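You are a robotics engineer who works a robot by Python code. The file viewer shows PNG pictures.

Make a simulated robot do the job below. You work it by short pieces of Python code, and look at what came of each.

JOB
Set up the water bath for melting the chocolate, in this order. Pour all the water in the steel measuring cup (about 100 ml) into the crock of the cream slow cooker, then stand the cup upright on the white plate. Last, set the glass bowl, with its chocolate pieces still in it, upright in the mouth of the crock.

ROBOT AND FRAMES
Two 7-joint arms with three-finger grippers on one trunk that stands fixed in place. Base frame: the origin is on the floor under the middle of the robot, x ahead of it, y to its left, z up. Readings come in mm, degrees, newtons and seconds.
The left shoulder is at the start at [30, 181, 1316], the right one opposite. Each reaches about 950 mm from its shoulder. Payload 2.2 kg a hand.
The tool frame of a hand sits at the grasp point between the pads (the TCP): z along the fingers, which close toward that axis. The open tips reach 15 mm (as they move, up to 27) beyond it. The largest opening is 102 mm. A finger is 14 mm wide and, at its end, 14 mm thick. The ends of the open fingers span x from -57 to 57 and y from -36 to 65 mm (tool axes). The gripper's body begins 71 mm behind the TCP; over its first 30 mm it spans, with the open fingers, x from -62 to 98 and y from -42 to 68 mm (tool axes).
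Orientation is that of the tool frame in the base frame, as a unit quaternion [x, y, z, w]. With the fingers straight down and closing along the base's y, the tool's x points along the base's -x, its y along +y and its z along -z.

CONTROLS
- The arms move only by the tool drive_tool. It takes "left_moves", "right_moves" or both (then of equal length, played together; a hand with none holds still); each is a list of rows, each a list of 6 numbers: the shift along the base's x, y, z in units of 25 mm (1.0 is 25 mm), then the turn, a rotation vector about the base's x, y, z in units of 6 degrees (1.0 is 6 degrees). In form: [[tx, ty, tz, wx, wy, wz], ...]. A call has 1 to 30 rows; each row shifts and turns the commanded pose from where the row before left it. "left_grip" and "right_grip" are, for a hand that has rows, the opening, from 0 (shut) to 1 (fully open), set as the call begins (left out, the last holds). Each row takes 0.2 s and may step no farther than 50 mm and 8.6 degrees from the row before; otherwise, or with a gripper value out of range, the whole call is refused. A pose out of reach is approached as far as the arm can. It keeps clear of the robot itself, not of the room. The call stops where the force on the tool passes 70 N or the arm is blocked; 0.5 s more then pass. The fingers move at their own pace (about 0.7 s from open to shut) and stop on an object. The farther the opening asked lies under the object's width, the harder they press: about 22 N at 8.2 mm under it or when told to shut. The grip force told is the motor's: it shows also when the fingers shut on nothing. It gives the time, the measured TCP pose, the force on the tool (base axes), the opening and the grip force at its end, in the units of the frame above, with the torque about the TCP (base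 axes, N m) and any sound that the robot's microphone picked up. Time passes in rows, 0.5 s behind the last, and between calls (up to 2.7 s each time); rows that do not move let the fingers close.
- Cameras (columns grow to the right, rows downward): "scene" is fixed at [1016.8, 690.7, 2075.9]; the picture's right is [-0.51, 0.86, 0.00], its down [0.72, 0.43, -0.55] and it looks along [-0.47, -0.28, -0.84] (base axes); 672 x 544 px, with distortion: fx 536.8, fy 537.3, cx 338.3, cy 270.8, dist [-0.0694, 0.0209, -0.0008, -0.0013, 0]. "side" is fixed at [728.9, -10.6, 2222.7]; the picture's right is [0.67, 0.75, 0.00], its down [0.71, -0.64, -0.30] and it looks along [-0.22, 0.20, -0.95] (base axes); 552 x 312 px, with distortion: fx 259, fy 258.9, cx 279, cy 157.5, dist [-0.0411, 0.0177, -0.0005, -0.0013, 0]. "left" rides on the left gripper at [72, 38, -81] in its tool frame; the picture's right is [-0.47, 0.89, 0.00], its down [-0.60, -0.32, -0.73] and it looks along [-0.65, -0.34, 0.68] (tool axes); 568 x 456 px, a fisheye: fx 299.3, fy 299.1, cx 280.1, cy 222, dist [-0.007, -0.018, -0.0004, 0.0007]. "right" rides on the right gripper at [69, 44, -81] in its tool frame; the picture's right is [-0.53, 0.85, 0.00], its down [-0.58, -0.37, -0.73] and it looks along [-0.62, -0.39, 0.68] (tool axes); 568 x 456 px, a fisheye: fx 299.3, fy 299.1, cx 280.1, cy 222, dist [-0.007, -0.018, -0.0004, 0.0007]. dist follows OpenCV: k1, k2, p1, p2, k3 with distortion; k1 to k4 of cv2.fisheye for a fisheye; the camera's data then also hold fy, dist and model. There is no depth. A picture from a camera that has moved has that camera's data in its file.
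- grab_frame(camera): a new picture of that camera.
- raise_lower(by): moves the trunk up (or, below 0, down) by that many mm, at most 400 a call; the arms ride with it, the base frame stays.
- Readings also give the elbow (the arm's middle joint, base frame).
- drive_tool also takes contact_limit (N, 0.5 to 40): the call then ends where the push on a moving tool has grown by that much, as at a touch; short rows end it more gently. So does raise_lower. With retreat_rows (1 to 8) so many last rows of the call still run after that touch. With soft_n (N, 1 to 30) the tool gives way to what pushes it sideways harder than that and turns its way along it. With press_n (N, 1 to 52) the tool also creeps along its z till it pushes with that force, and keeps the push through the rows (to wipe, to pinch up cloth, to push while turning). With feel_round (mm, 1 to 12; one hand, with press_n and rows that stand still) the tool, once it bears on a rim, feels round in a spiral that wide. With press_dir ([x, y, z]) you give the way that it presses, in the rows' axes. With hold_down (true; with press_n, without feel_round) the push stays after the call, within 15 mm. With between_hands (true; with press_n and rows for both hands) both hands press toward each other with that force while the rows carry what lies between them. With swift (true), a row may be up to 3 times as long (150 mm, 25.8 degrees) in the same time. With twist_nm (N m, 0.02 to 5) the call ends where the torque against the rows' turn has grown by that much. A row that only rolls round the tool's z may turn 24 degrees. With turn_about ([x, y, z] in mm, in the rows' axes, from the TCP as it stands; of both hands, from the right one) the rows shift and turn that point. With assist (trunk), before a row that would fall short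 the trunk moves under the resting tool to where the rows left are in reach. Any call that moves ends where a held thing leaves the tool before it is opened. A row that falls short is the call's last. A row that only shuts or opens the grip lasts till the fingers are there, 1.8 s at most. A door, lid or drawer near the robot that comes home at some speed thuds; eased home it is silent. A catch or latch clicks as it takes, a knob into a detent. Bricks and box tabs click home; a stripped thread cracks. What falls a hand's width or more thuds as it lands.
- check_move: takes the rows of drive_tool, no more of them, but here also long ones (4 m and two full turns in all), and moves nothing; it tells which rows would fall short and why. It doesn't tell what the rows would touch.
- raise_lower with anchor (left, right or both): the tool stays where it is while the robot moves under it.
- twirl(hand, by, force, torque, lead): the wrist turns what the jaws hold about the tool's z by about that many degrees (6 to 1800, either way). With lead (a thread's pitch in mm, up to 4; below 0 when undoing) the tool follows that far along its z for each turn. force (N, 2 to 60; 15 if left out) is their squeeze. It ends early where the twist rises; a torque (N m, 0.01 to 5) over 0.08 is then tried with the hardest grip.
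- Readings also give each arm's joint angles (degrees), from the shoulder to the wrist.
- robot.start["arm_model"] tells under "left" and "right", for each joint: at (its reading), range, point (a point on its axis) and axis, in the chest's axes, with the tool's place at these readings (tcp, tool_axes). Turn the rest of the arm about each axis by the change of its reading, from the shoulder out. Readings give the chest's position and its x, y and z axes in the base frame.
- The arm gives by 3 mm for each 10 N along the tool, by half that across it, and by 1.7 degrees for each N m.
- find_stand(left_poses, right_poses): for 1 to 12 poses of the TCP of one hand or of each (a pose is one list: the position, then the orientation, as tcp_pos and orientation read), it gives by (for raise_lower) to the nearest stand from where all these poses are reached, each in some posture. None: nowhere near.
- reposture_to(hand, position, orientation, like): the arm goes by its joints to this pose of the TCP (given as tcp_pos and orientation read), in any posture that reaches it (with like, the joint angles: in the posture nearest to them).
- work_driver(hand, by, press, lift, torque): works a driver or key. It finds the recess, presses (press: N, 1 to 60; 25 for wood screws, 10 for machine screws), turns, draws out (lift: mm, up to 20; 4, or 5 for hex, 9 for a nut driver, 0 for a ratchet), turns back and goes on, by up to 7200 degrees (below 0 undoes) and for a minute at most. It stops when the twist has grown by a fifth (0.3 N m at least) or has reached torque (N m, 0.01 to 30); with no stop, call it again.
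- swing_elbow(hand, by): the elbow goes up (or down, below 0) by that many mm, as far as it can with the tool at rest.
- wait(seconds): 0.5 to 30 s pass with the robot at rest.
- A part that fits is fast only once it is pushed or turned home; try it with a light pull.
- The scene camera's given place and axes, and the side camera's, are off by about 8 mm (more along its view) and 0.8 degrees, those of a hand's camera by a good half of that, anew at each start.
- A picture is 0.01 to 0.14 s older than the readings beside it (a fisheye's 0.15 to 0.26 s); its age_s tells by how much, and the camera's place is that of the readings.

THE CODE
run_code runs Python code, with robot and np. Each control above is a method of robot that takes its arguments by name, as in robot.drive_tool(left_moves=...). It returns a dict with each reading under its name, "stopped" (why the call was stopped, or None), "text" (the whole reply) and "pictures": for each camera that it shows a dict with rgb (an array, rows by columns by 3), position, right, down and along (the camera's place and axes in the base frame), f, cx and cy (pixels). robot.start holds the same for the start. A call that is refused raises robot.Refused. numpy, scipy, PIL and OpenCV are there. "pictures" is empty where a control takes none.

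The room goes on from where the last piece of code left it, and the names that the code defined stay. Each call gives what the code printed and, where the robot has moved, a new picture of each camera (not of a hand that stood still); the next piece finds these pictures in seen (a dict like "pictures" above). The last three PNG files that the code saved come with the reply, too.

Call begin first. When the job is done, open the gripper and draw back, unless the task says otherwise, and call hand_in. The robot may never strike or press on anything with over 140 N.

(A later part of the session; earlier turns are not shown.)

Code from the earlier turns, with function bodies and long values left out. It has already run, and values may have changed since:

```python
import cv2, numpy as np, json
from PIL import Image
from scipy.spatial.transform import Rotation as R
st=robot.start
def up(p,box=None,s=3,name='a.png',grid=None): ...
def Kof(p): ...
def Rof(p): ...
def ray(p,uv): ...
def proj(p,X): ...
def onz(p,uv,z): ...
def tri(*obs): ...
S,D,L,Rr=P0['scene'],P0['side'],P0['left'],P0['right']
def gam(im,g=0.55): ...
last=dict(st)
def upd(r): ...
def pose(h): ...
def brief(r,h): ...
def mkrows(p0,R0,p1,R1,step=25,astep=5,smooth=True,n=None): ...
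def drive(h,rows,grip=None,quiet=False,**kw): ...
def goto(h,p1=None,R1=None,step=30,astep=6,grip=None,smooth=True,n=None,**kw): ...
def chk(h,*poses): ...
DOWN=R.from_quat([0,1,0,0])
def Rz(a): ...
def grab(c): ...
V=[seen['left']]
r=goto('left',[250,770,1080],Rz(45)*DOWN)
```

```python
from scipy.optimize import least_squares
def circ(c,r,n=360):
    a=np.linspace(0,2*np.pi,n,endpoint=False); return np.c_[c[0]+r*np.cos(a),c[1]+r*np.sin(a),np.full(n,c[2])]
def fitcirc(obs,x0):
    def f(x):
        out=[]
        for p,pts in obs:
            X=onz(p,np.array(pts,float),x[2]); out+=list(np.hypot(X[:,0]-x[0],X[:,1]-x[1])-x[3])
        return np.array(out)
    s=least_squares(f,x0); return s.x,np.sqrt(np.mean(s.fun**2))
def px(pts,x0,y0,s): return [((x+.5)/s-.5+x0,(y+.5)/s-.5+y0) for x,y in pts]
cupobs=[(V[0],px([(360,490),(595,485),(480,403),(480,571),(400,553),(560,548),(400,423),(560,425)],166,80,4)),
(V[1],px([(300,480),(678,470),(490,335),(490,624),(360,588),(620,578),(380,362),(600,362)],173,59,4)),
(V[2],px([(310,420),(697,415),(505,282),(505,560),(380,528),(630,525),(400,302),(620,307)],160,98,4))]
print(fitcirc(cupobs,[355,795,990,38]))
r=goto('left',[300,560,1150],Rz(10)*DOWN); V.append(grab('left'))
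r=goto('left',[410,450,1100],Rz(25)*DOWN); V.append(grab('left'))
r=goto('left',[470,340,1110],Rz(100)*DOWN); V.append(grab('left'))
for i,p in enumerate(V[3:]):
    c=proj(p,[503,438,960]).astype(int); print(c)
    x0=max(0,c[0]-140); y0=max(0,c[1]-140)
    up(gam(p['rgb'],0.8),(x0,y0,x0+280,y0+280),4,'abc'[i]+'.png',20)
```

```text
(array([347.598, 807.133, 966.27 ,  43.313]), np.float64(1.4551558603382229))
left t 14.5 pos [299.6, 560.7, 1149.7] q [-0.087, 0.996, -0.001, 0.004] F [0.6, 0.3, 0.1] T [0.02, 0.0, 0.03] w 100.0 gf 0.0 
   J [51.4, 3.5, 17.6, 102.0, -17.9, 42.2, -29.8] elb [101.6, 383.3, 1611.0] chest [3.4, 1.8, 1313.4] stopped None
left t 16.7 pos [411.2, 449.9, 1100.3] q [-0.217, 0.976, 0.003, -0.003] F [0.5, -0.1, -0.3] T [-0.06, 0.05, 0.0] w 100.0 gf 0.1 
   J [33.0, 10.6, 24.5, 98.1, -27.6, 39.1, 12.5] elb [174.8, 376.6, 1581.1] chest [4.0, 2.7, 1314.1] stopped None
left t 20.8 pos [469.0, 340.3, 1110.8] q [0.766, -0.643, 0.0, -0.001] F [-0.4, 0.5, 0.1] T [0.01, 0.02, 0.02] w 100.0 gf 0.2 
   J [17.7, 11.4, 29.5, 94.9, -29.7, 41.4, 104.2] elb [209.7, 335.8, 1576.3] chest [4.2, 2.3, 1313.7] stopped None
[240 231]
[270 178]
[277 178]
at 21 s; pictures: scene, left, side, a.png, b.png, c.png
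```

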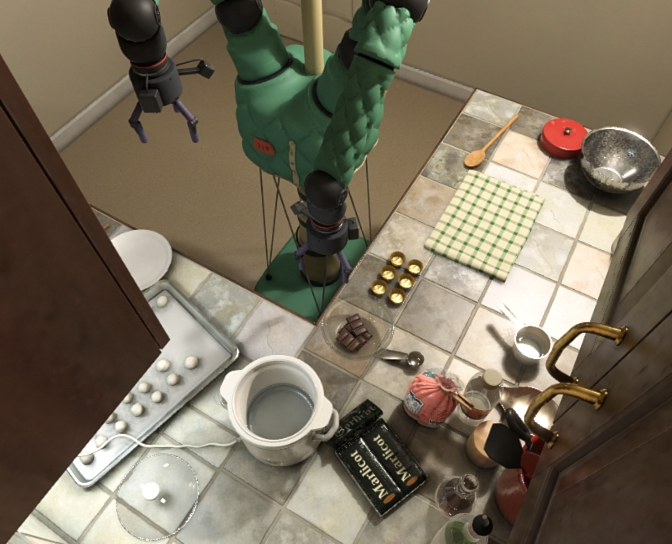

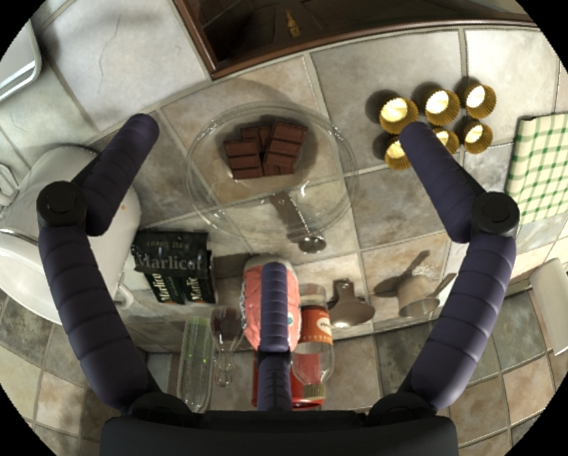

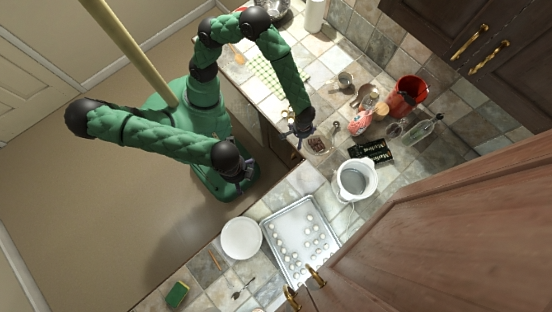

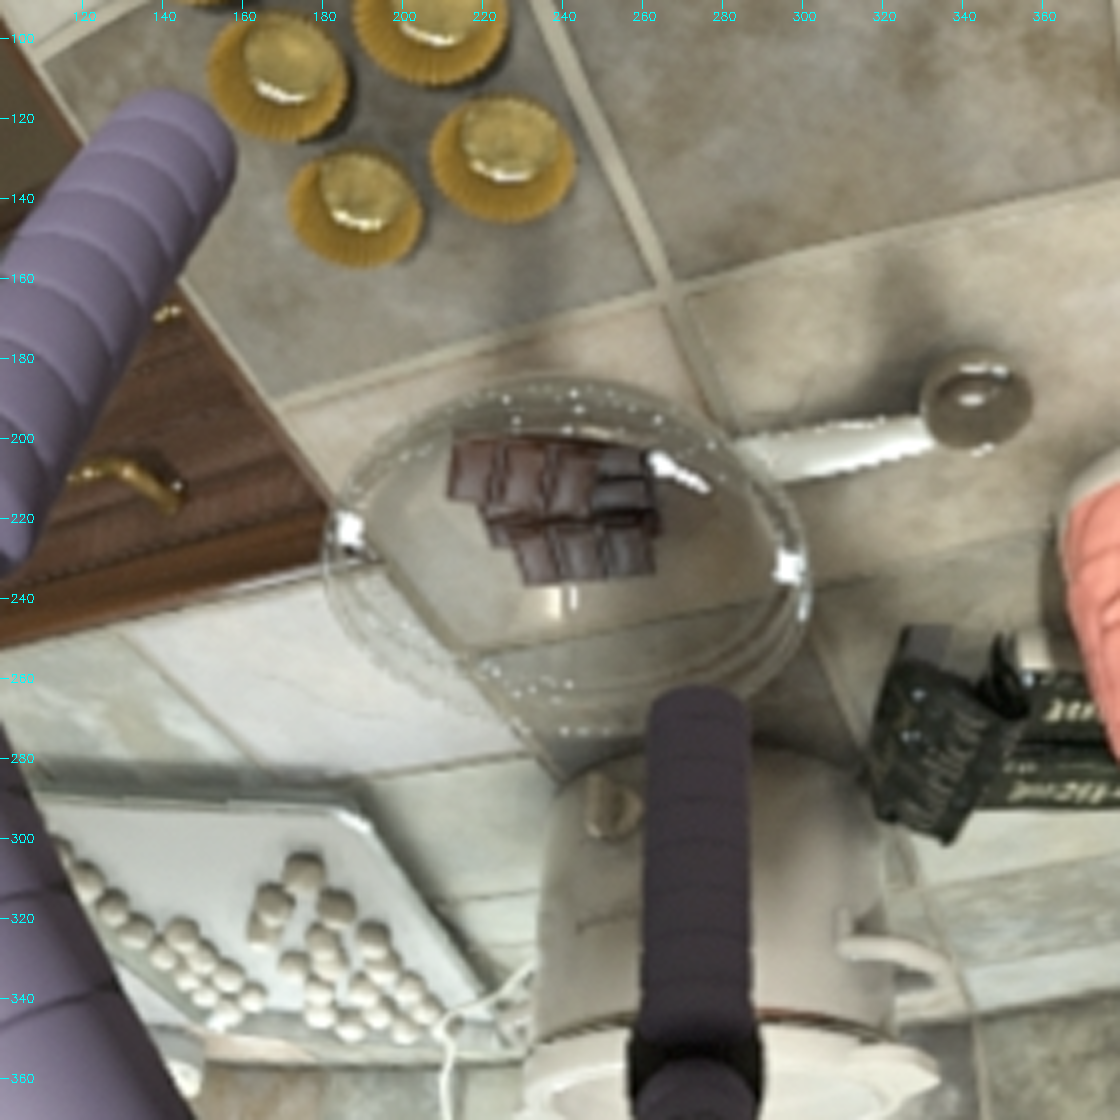

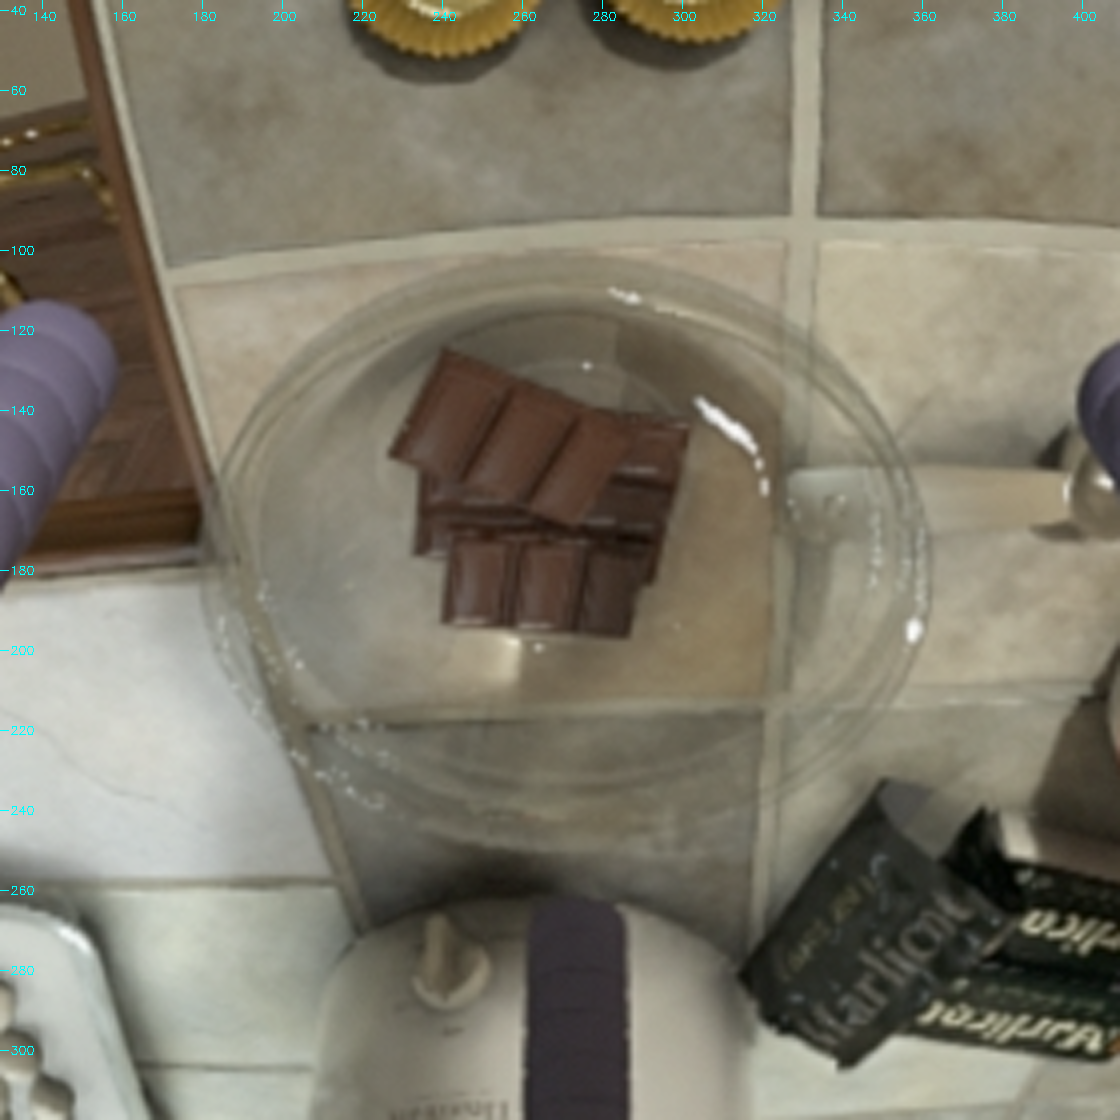

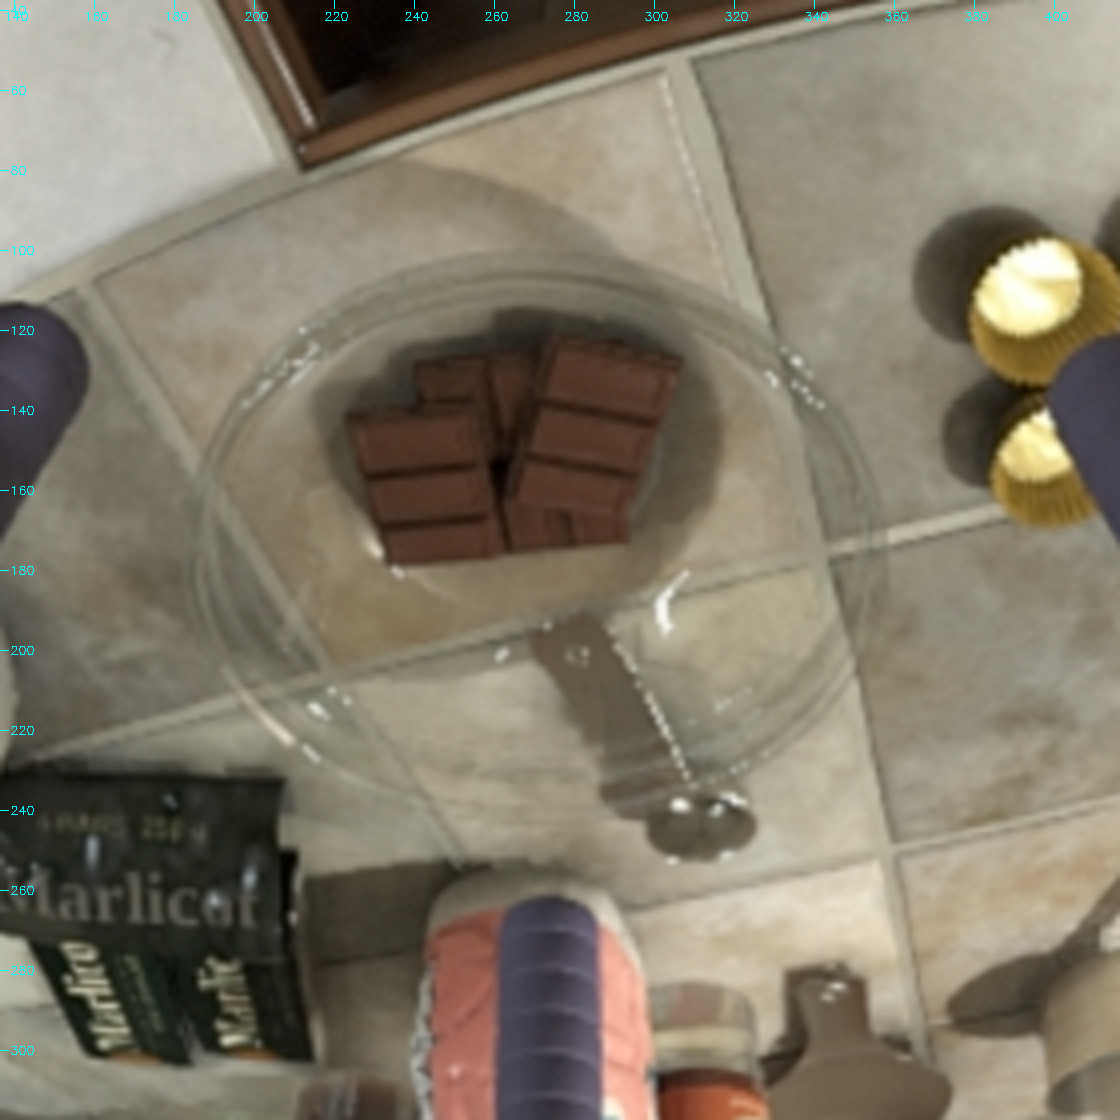

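```python
bowlobs=[(V[3],px([(323,570),(815,590),(560,372),(590,733),(400,425),(740,440),(400,680),(770,685)],100,91,4)),
(V[4],px([(200,580),(931,570),(570,252),(580,852),(300,375),(830,350),(330,780),(830,765)],130,38,4)),
(V[5],px([(186,560),(888,560),(540,250),(300,335),(790,345),(290,745),(780,750)],137,38,4))]
print(fitcirc(bowlobs,[503,438,970,80]))
r=goto('left',[480,330,1220],Rz(70)*DOWN,quiet=True)
r=goto('left',[640,330,1220],Rz(65)*DOWN); V.append(grab('left'))
r=goto('left',[680,470,1210],Rz(0)*DOWN); V.append(grab('left'))
r=goto('left',[560,440,1180],Rz(25)*DOWN); V.append(grab('left'))
for i,p in enumerate(V[6:]):
    c=proj(p,[770,414,1050]).astype(int); print(c)
    x0=max(0,c[0]-150); y0=max(0,c[1]-150)
    up(p['rgb'],(x0,y0,x0+300,y0+280),4,'abc'[i]+'.png',20)
```

```text
(array([510.254, 438.54 , 967.413,  89.302]), np.float64(3.3892160353435594))
left t 25.3 pos [641.2, 329.5, 1218.1] q [-0.539, 0.842, 0.001, -0.002] F [0.0, -0.2, 0.5] T [-0.01, -0.02, 0.01] w 100.0 gf 0.0 
   J [8.5, 36.0, 11.2, 61.1, -21.1, 70.0, 63.8] elb [298.9, 305.6, 1539.2] chest [5.1, 1.1, 1315.5] stopped None
left t 29.9 pos [679.7, 470.1, 1210.8] q [-0.001, 1.0, -0.003, 0.0] F [0.5, -0.1, 0.3] T [0.01, 0.02, -0.02] w 100.0 gf 0.0 
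   J [19.4, 60.5, -4.5, 31.2, -18.6, 86.0, -19.1] elb [350.3, 339.7, 1433.9] chest [5.3, 1.6, 1315.5] stopped None
left t 32.5 pos [559.7, 436.8, 1179.4] q [-0.213, 0.977, 0.003, 0.0] F [0.0, -0.3, -0.1] T [0.0, 0.0, 0.01] w 100.0 gf 0.1 
   J [21.4, 25.7, 15.1, 73.6, -22.0, 59.7, 13.4] elb [246.7, 356.9, 1554.3] chest [4.9, 1.6, 1315.5] stopped None
[268 203]
[274 173]
[268 261]
at 33 s; pictures: scene, left, side, a.png, b.png, c.png
```

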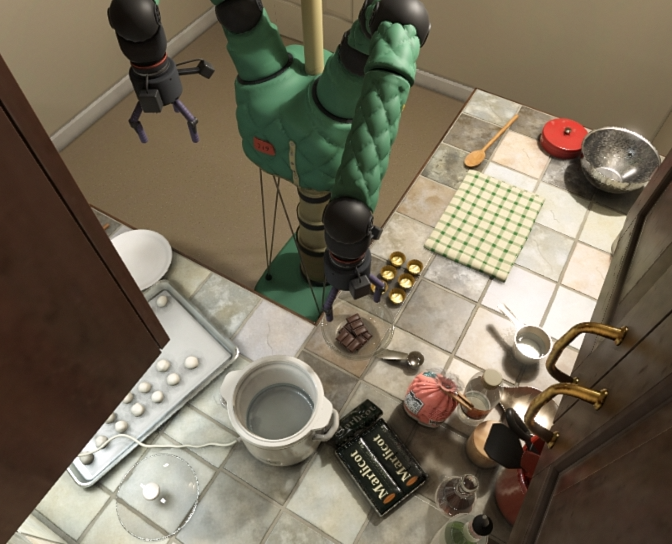

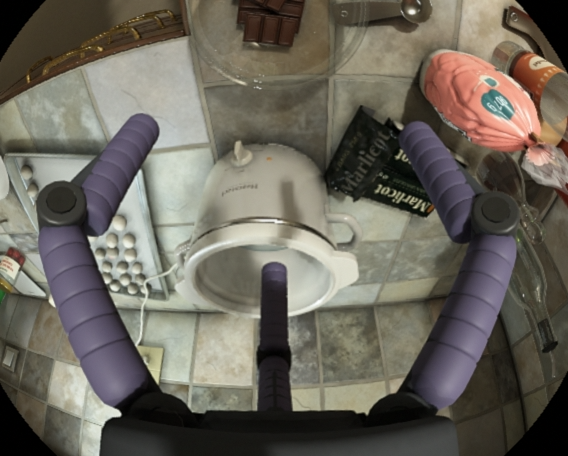

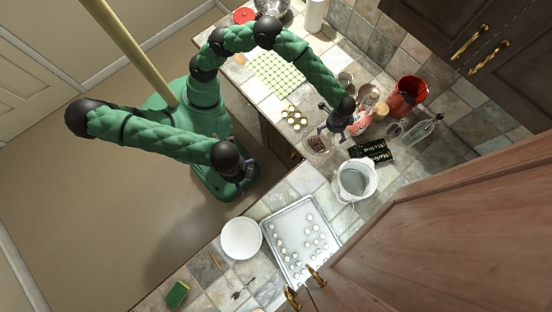

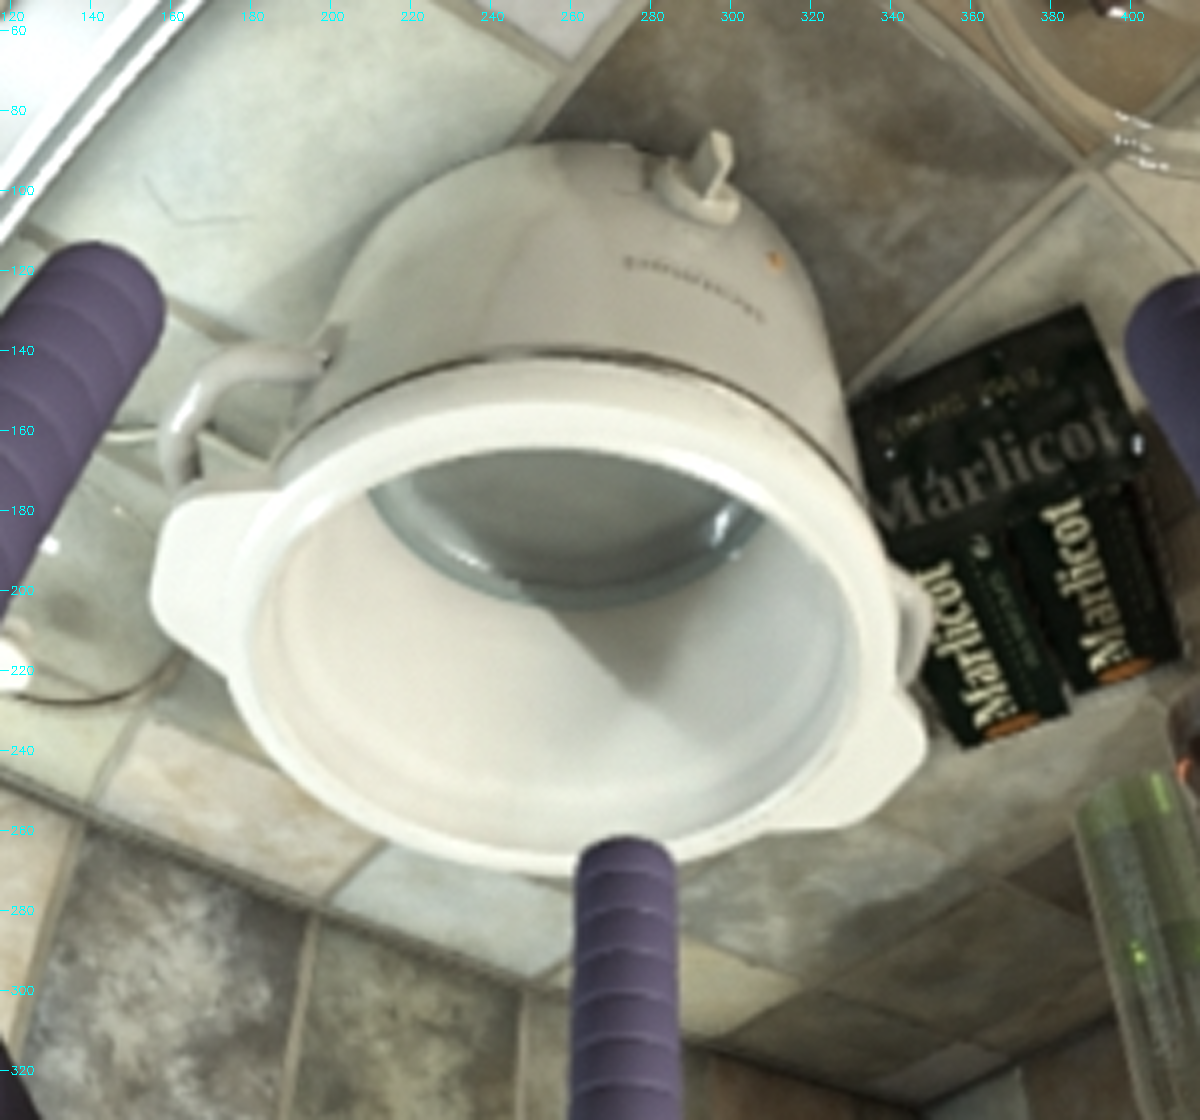

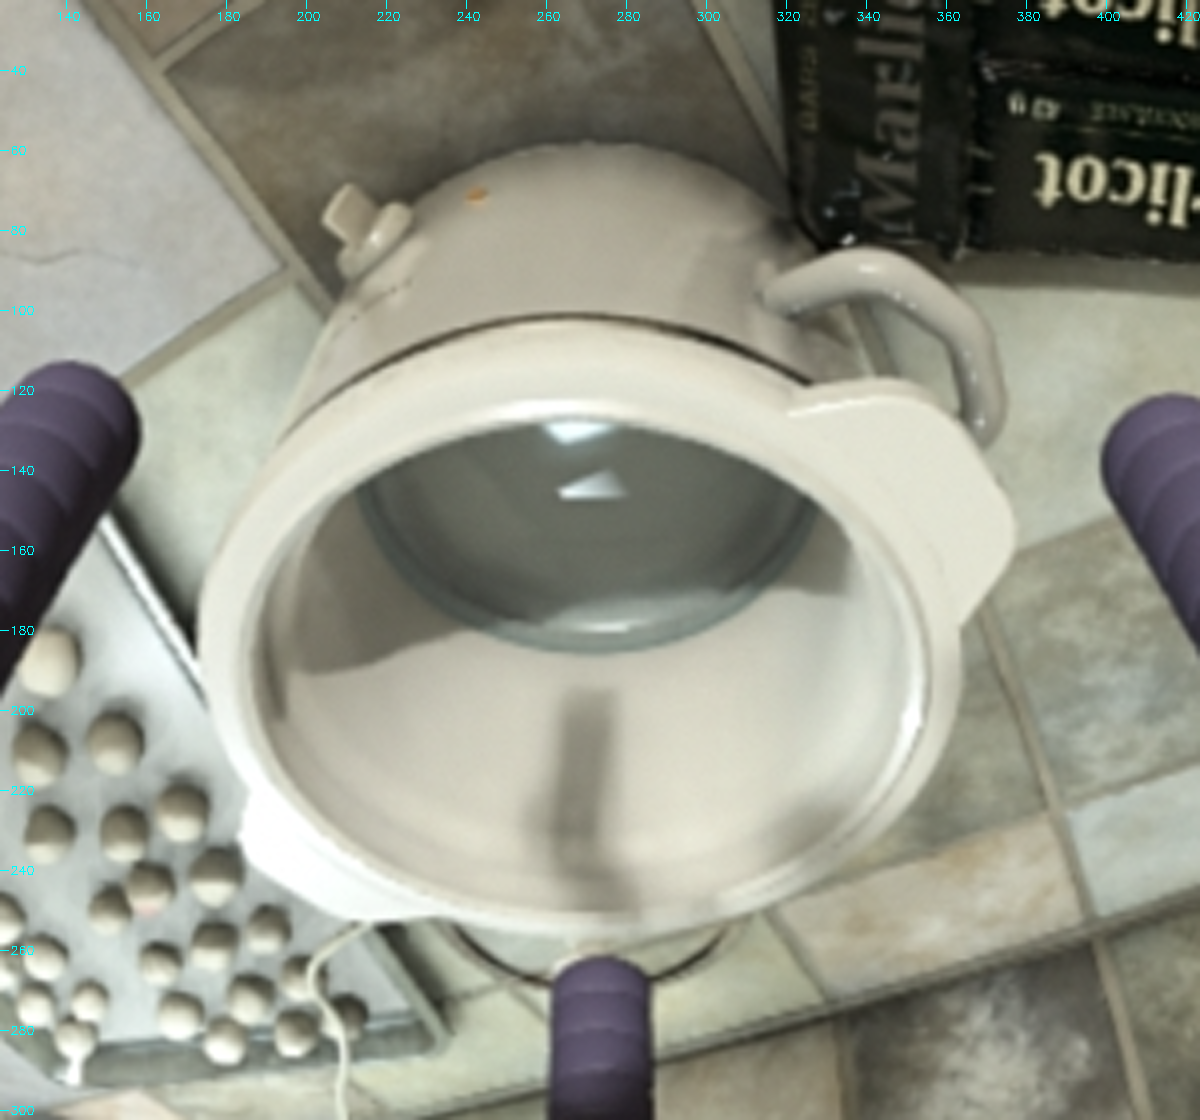

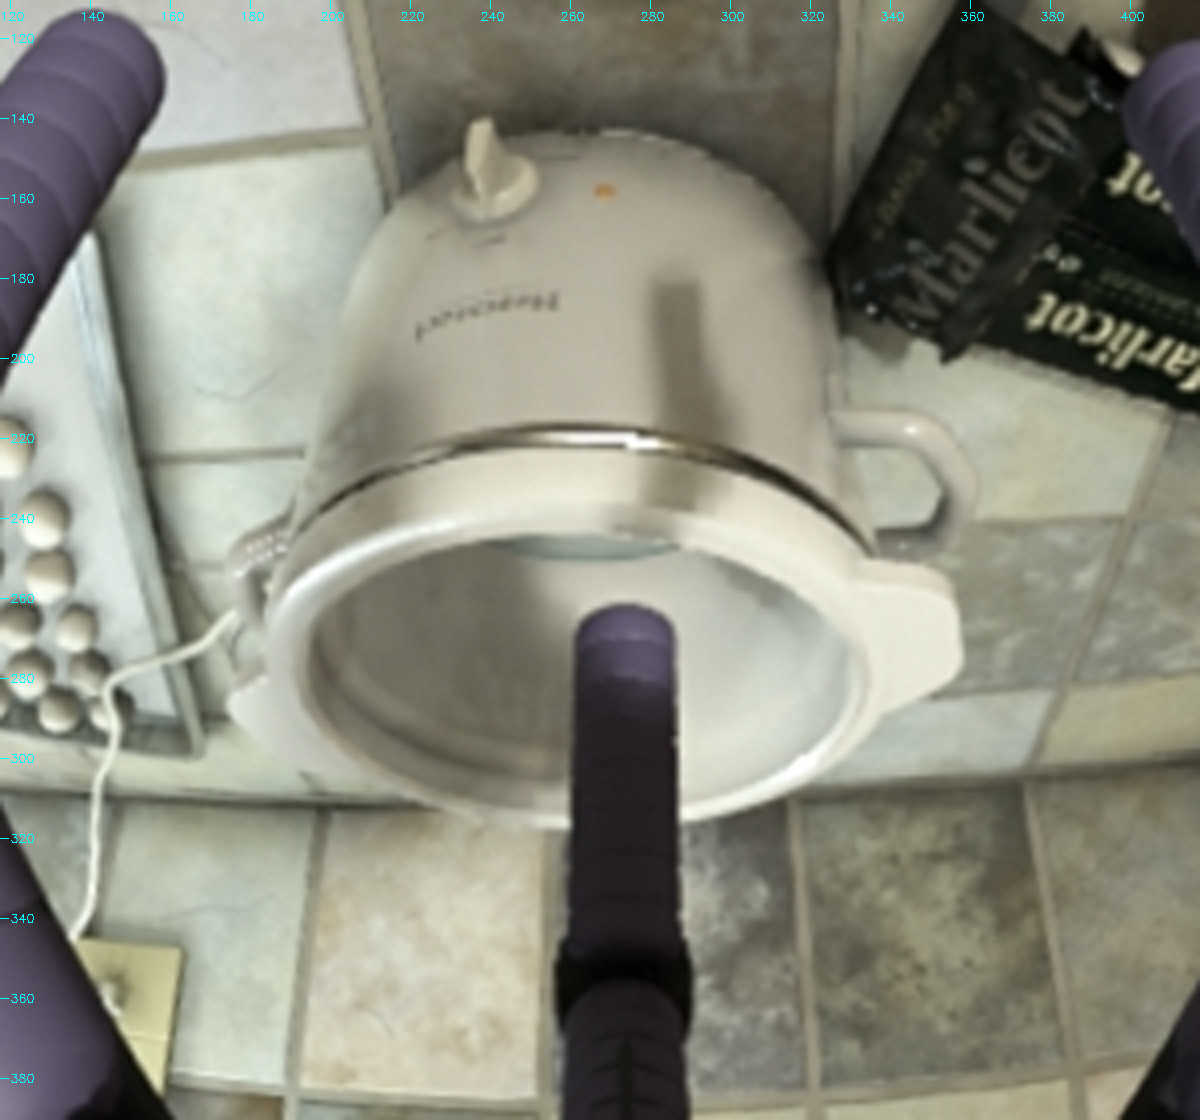

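```python
def adj(p,x):
    q=dict(p); M=Rof(p); q['position']=p['position']+M@x[:3]
    M2=M@R.from_rotvec(x[3:6],degrees=True).as_matrix()
    q['right'],q['down'],q['along']=M2.T; return q
X0,X1,Y0,Y1,RES=0,1000,-300,1100,1.5
gx,gy=np.meshgrid(np.arange(X0,X1,RES),np.arange(Y0,Y1,RES))
# finger mask for left cam
fm=np.zeros((456,568),np.uint8)
for poly in ([(125,108),(165,112),(160,150),(110,240),(105,270),(165,395),(215,410),(100,456),(50,330),(30,200),(85,170)],[(255,255),(293,255),(298,456),(252,456)],[(395,120),(430,115),(490,185),(525,200),(520,290),(445,420),(370,410),(410,380),(465,250),(440,235),(395,150)],[(90,400),(470,400),(470,456),(90,456)]):
    cv2.fillPoly(fm,[np.array(poly,np.int32)],1)
yy,xx=np.mgrid[:456,:568]; fm[np.hypot(xx-280,yy-222)>305]=1
def ortho(p,z,mask=None):
    uv=proj(p,np.c_[gx.ravel(),gy.ravel(),np.full(gx.size,z)]).astype(np.float32)
    mx,my=uv[:,0].reshape(gx.shape),uv[:,1].reshape(gx.shape)
    im=cv2.remap(p['rgb'],mx,my,cv2.INTER_LINEAR)
    ok=np.ones(p['rgb'].shape[:2],np.uint8) if mask is None else 1-mask
    v=cv2.remap(ok,mx,my,cv2.INTER_NEAREST)
    d=np.sqrt((gx-p['position'][0])**2+(gy-p['position'][1])**2)/(p['position'][2]-z)
    v[(d>1.5)|((gx<525)&(gy<345))]=0
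    return im,v
def feat(im):
    g=np.log(cv2.cvtColor(im,cv2.COLOR_RGB2GRAY).astype(np.float32)+10)
    return cv2.GaussianBlur(g,(0,0),1.2)-cv2.GaussianBlur(g,(0,0),6)
views=[('L',L)]+[('L',p) for p in V]+[('S',S),('D',D)]
cal={'L':np.zeros(6),'S':np.zeros(6),'D':np.zeros(6)}; ZC=912.
def match(search,thr=0.75):
    O=[]
    for k,p in views:
        q=adj(p,cal[k]); im,v=ortho(q,ZC,fm if k=='L' else None); O.append((q,feat(im),v))
    M=[]; h=20
    for i in range(len(O)):
        qi,fi,vi=O[i]
        m=cv2.erode(vi,np.ones((2*h+1,2*h+1),np.uint8),borderValue=0)
        if not m.any(): continue
        pts=cv2.goodFeaturesToTrack(fi,250,0.005,16,mask=m,blockSize=15)
        if pts is None: continue
        for j in range(i+1,len(O)):
            qj,fj,vj=O[j]
            for (x,y) in pts[:,0].astype(int):
                a=h+search
                if x<a or y<a or x+a>=fi.shape[1] or y+a>=fi.shape[0] or not vj[y-h:y+h+1,x-h:x+h+1].all(): continue
                c=cv2.matchTemplate(fj[y-a:y+a+1,x-a:x+a+1],fi[y-h:y+h+1,x-h:x+h+1],cv2.TM_CCOEFF_NORMED)
                _,mx,_,(u,w)=cv2.minMaxLoc(c)
                if mx<thr or u in(0,2*search) or w in(0,2*search): continue
                cxx=2*c[w,u]-c[w,u-1]-c[w,u+1]; cyy=2*c[w,u]-c[w-1,u]-c[w+1,u]
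                if min(cxx,cyy)<0.012: continue
                du=u-search+(c[w,u+1]-c[w,u-1])/2/cxx; dw=w-search+(c[w+1,u]-c[w-1,u])/2/cyy
                A=np.array([X0+x*RES,Y0+y*RES,ZC]); B=A+[du*RES,dw*RES,0]
                M.append((i,j,*proj(qi,A),*proj(qj,B)))
    return np.array(M)
def solve(M):
    global ZC
    def f(x):
        c={'L':x[:6],'S':x[6:12],'D':x[12:18]}; A=np.zeros((len(M),2)); B=A.copy()
        for n,(k,p) in enumerate(views):
            q=adj(p,c[k]); a=M[:,0]==n; b=M[:,1]==n
            if a.any(): A[a]=onz(q,M[a,2:4],x[18])[:,:2]
            if b.any(): B[b]=onz(q,M[b,4:6],x[18])[:,:2]
        return np.r_[(A-B).ravel(),x[:3]/3,x[3:6]/.4,x[6:9]/8,x[9:12]/.8,x[12:15]/8,x[15:18]/.8]
    s=least_squares(f,np.r_[cal['L'],cal['S'],cal['D'],ZC],loss='cauchy',f_scale=1.0)
    cal['L'],cal['S'],cal['D'],ZC=s.x[:6],s.x[6:12],s.x[12:18],s.x[18]
    print(len(M),cal,ZC,np.median(np.abs(s.fun)))
import time; t0=time.time()
for sr in (18,8,5):
    M=match(sr); solve(M)
print(time.time()-t0,[(n,int(((M[:,0]==n)|(M[:,1]==n)).sum())) for n in range(len(views))])
```

```text
541 {'L': array([ 1.016, -3.513,  2.361, -0.944,  0.092,  0.314]), 'S': array([-2.546, -0.269, -0.493, -0.329,  0.233,  0.787]), 'D': array([-89.048,   1.975,   1.862,  -0.266,   3.311,   1.628])} 912.8762466356137 1.434193424834291
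503 {'L': array([ 0.917, -2.638,  0.902, -1.014,  0.09 ,  0.304]), 'S': array([-2.27 , -2.589, -1.788, -0.38 ,  0.223,  0.825]), 'D': array([-85.111,  28.013,   8.778,   0.725,   3.255,   1.255])} 914.4964407981322 1.1971722660651665
447 {'L': array([ 0.868, -3.756,  2.043, -0.997,  0.086,  0.31 ]), 'S': array([-4.01 , -2.363,  0.244, -0.407,  0.3  ,  0.835]), 'D': array([-56.843,   2.063,   1.209,  -0.273,   2.136,   1.408])} 912.8440137800443 1.1107768714197164
49.29781746864319 [(0, 161), (1, 124), (2, 68), (3, 19), (4, 92), (5, 86), (6, 57), (7, 82), (8, 12), (9, 57), (10, 105), (11, 31)]
at 33 s; pictures: none, as the robot has not moved
```

```python
cal['D']=np.zeros(6)
def CL(p): return adj(p,cal['L'])
def CS(p): return adj(p,cal['S'])
def fitc(obs,x0):
    def f(x):
        out=[]; C=circ(x,x[3],720)
        for p,pts in obs:
            U=proj(p,C); cen=U.mean(0)
            for q in pts:
                d=np.linalg.norm(U-q,axis=1); i=d.argmin(); t=U[(i+1)%720]-U[i-1]; t/=np.linalg.norm(t)
                out.append(t[0]*(q[1]-U[i,1])-t[1]*(q[0]-U[i,0]))
        return np.array(out)
    s=least_squares(f,x0,diff_step=1e-4); return s.x,np.sqrt(np.mean(s.fun**2))
print('cup',fitc([(CL(p),q) for p,q in cupobs],[350,800,975,42]))
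print('bowl',fitc([(CL(p),q) for p,q in bowlobs],[510,438,965,88]))
crk=[(V[6],px([(243,650),(560,446),(862,660),(330,505),(780,520),(330,790),(780,800)],118,53,4)),
(V[7],px([(247,670),(580,415),(927,680),(350,490),(820,490),(340,850),(600,918),(850,830)],124,23,4)),
(V[8],px([(303,660),(570,535),(868,680),(400,565),(780,590),(400,780),(780,785)],118,111,4))]
print('crock inner',fitc([(CL(p),q) for p,q in crk],[770,414,1070,75]))
print('handle tip',tri((CL(V[0]),px([(545,210)],166,80,4)[0]),(CL(V[2]),px([(70,105)],160,98,4)[0])))
def draw(p,curves,box=None,s=3,name='a.png',g=0.8):
    c=up(gam(p['rgb'],g),box,s,None,20); x0,y0=(box[:2] if box else (0,0))
    cols=[(255,0,0),(0,255,0),(0,128,255),(255,0,255),(255,255,0)]
    for i,C in enumerate(curves):
        U=(np.atleast_2d(proj(p,C))-[x0,y0]+.5)*s-.5
        for u in U: cv2.circle(c,(int(round(u[0])),int(round(u[1]))),1,cols[i%5],-1)
    Image.fromarray(c).save(name)
cup=fitc([(CL(p),q) for p,q in cupobs],[350,800,975,42])[0]
bowl=fitc([(CL(p),q) for p,q in bowlobs],[510,438,965,88])[0]
crock=fitc([(CL(p),q) for p,q in crk],[770,414,1070,75])[0]
draw(CL(V[2]),[circ(cup,cup[3],60),circ([cup[0],cup[1],913],35,60),circ([cup[0],cup[1],943],37,60)],(160,98,380,318),4,'a.png')
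draw(CL(V[4]),[circ(bowl,bowl[3],90),circ([bowl[0],bowl[1],913],35,60)],(130,38,410,318),4,'b.png')
draw(CS(S),[circ(bowl,bowl[3],60),circ(cup,cup[3],30),circ(crock,crock[3],60)],(200,270,600,480),3,'c.png')
```

```text
cup (array([346.527, 808.364, 969.302,  43.097]), np.float64(0.6647945947319579))
bowl (array([510.134, 440.174, 969.436,  87.61 ]), np.float64(2.7148010007608656))
crock inner (array([ 779.749,  406.968, 1083.383,   82.812]), np.float64(1.1690105224724752))
handle tip (array([291.189, 704.685, 963.347]), [array([ 0.2, -0.3]), array([0.2, 0.6])])
at 33 s; pictures: a.png, b.png, c.png
```

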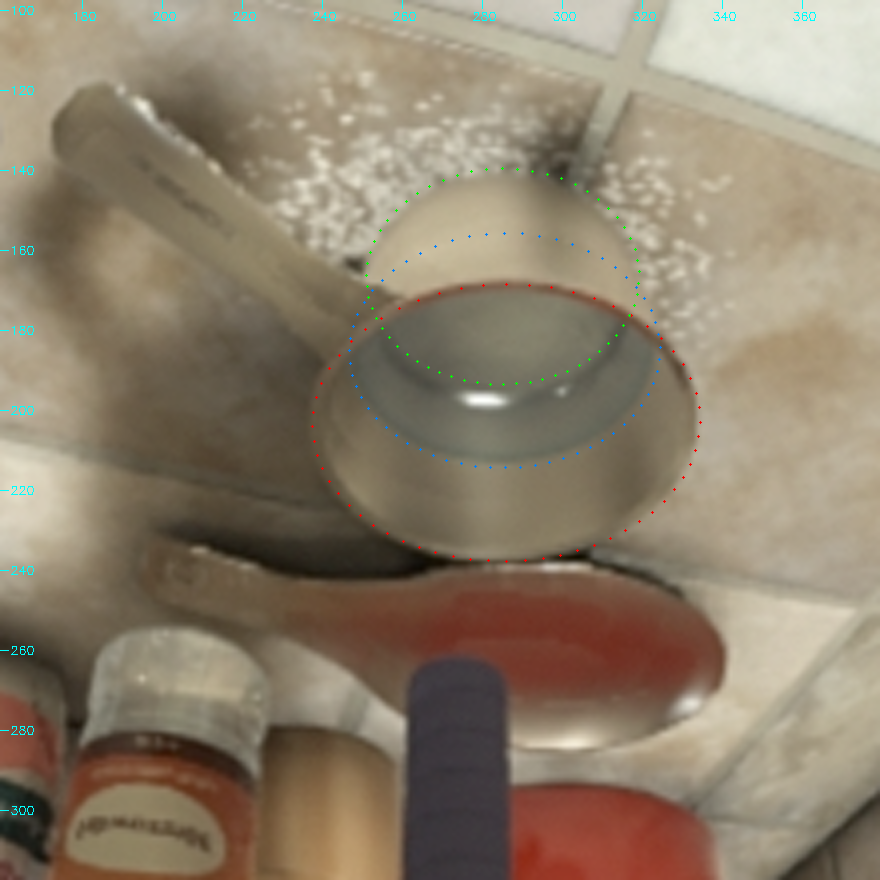

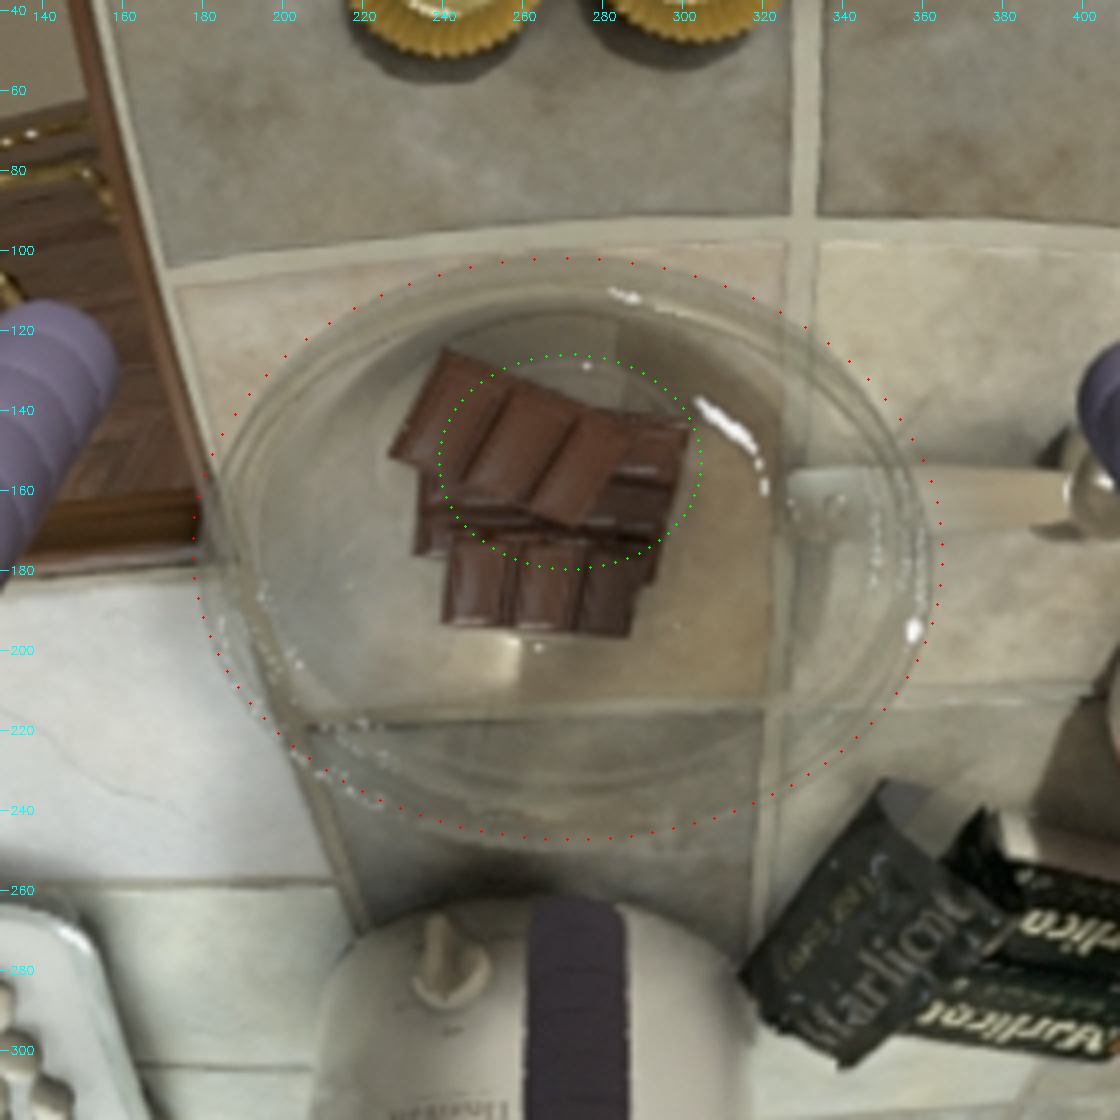

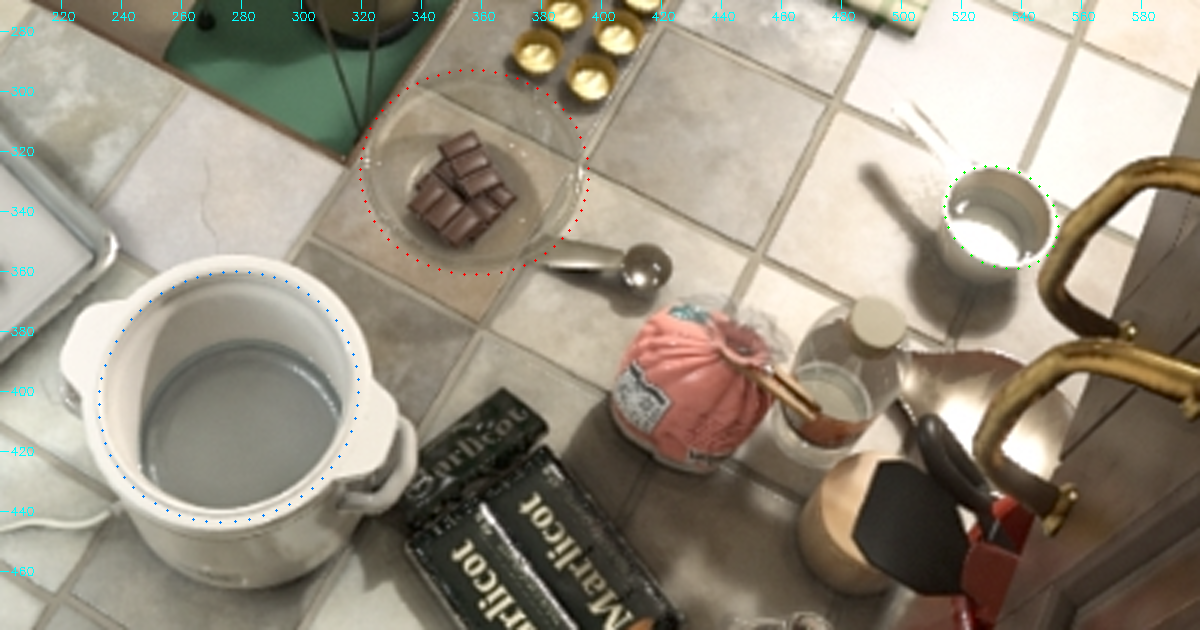

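```python
chk('right',([400,-300,1365],Rz(-25)*DOWN),([200,-480,1365],Rz(-50)*DOWN))
goto('right',[400,-300,1365],Rz(-25)*DOWN,step=45,quiet=True)
goto('right',[200,-480,1365],Rz(-50)*DOWN,step=45)
chk('left',([500,100,1180],Rz(0)*DOWN),([520,-80,1100],Rz(-10)*DOWN))
goto('left',[500,100,1180],Rz(0)*DOWN,step=45); VP=[grab('left')]
goto('left',[540,-80,1080],Rz(-15)*DOWN,step=45); VP.append(grab('left'))
goto('left',[520,-170,1080],Rz(35)*DOWN,step=45); VP.append(grab('left'))
for i,p in enumerate(VP):
    up(p['rgb'],(130,60,430,340),4,'abc'[i]+'.png',20)
```

```text
every row is in reach
right t 38.7 pos [197.7, -480.4, 1365.9] q [0.423, 0.906, 0.003, -0.001] F [0.1, -0.4, 0.4] T [0.0, -0.01, 0.01] w 99.5 gf 0.0 
   J [48.7, -25.8, 9.1, 111.6, -13.5, 70.4, 4.2] elb [-33.8, -234.3, 1678.7] chest [2.0, -0.2, 1313.8] stopped None
every row is in reach
left t 41.6 pos [501.9, 100.5, 1180.3] q [-0.001, 1.0, -0.002, 0.001] F [-0.4, -0.7, -0.3] T [0.0, 0.02, 0.05] w 100.0 gf 0.1 
   J [-12.9, 17.3, 27.2, 91.8, -25.3, 50.9, 30.2] elb [240.1, 231.9, 1598.4] chest [2.0, -1.0, 1313.6] stopped None
left t 44.4 pos [541.1, -77.5, 1081.3] q [0.132, 0.991, -0.001, 0.0] F [0.7, 0.0, 0.3] T [-0.01, 0.0, 0.0] w 100.0 gf 0.0 
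   J [-25.3, 44.4, 26.6, 71.2, -24.0, 49.2, 27.8] elb [316.9, 104.4, 1511.1] chest [3.1, -1.3, 1313.3] stopped None
left t 47.6 pos [518.5, -171.7, 1077.4] q [-0.303, 0.953, 0.003, -0.001] F [-1.0, 0.6, -0.3] T [0.02, -0.03, 0.0] w 100.0 gf 0.1 
   J [-34.0, 51.3, 27.4, 61.8, -21.0, 53.1, 83.9] elb [308.8, 44.0, 1488.8] chest [3.0, -2.6, 1313.7] stopped None
at 48 s; pictures: scene, right, left, side, a.png, b.png, c.png
```

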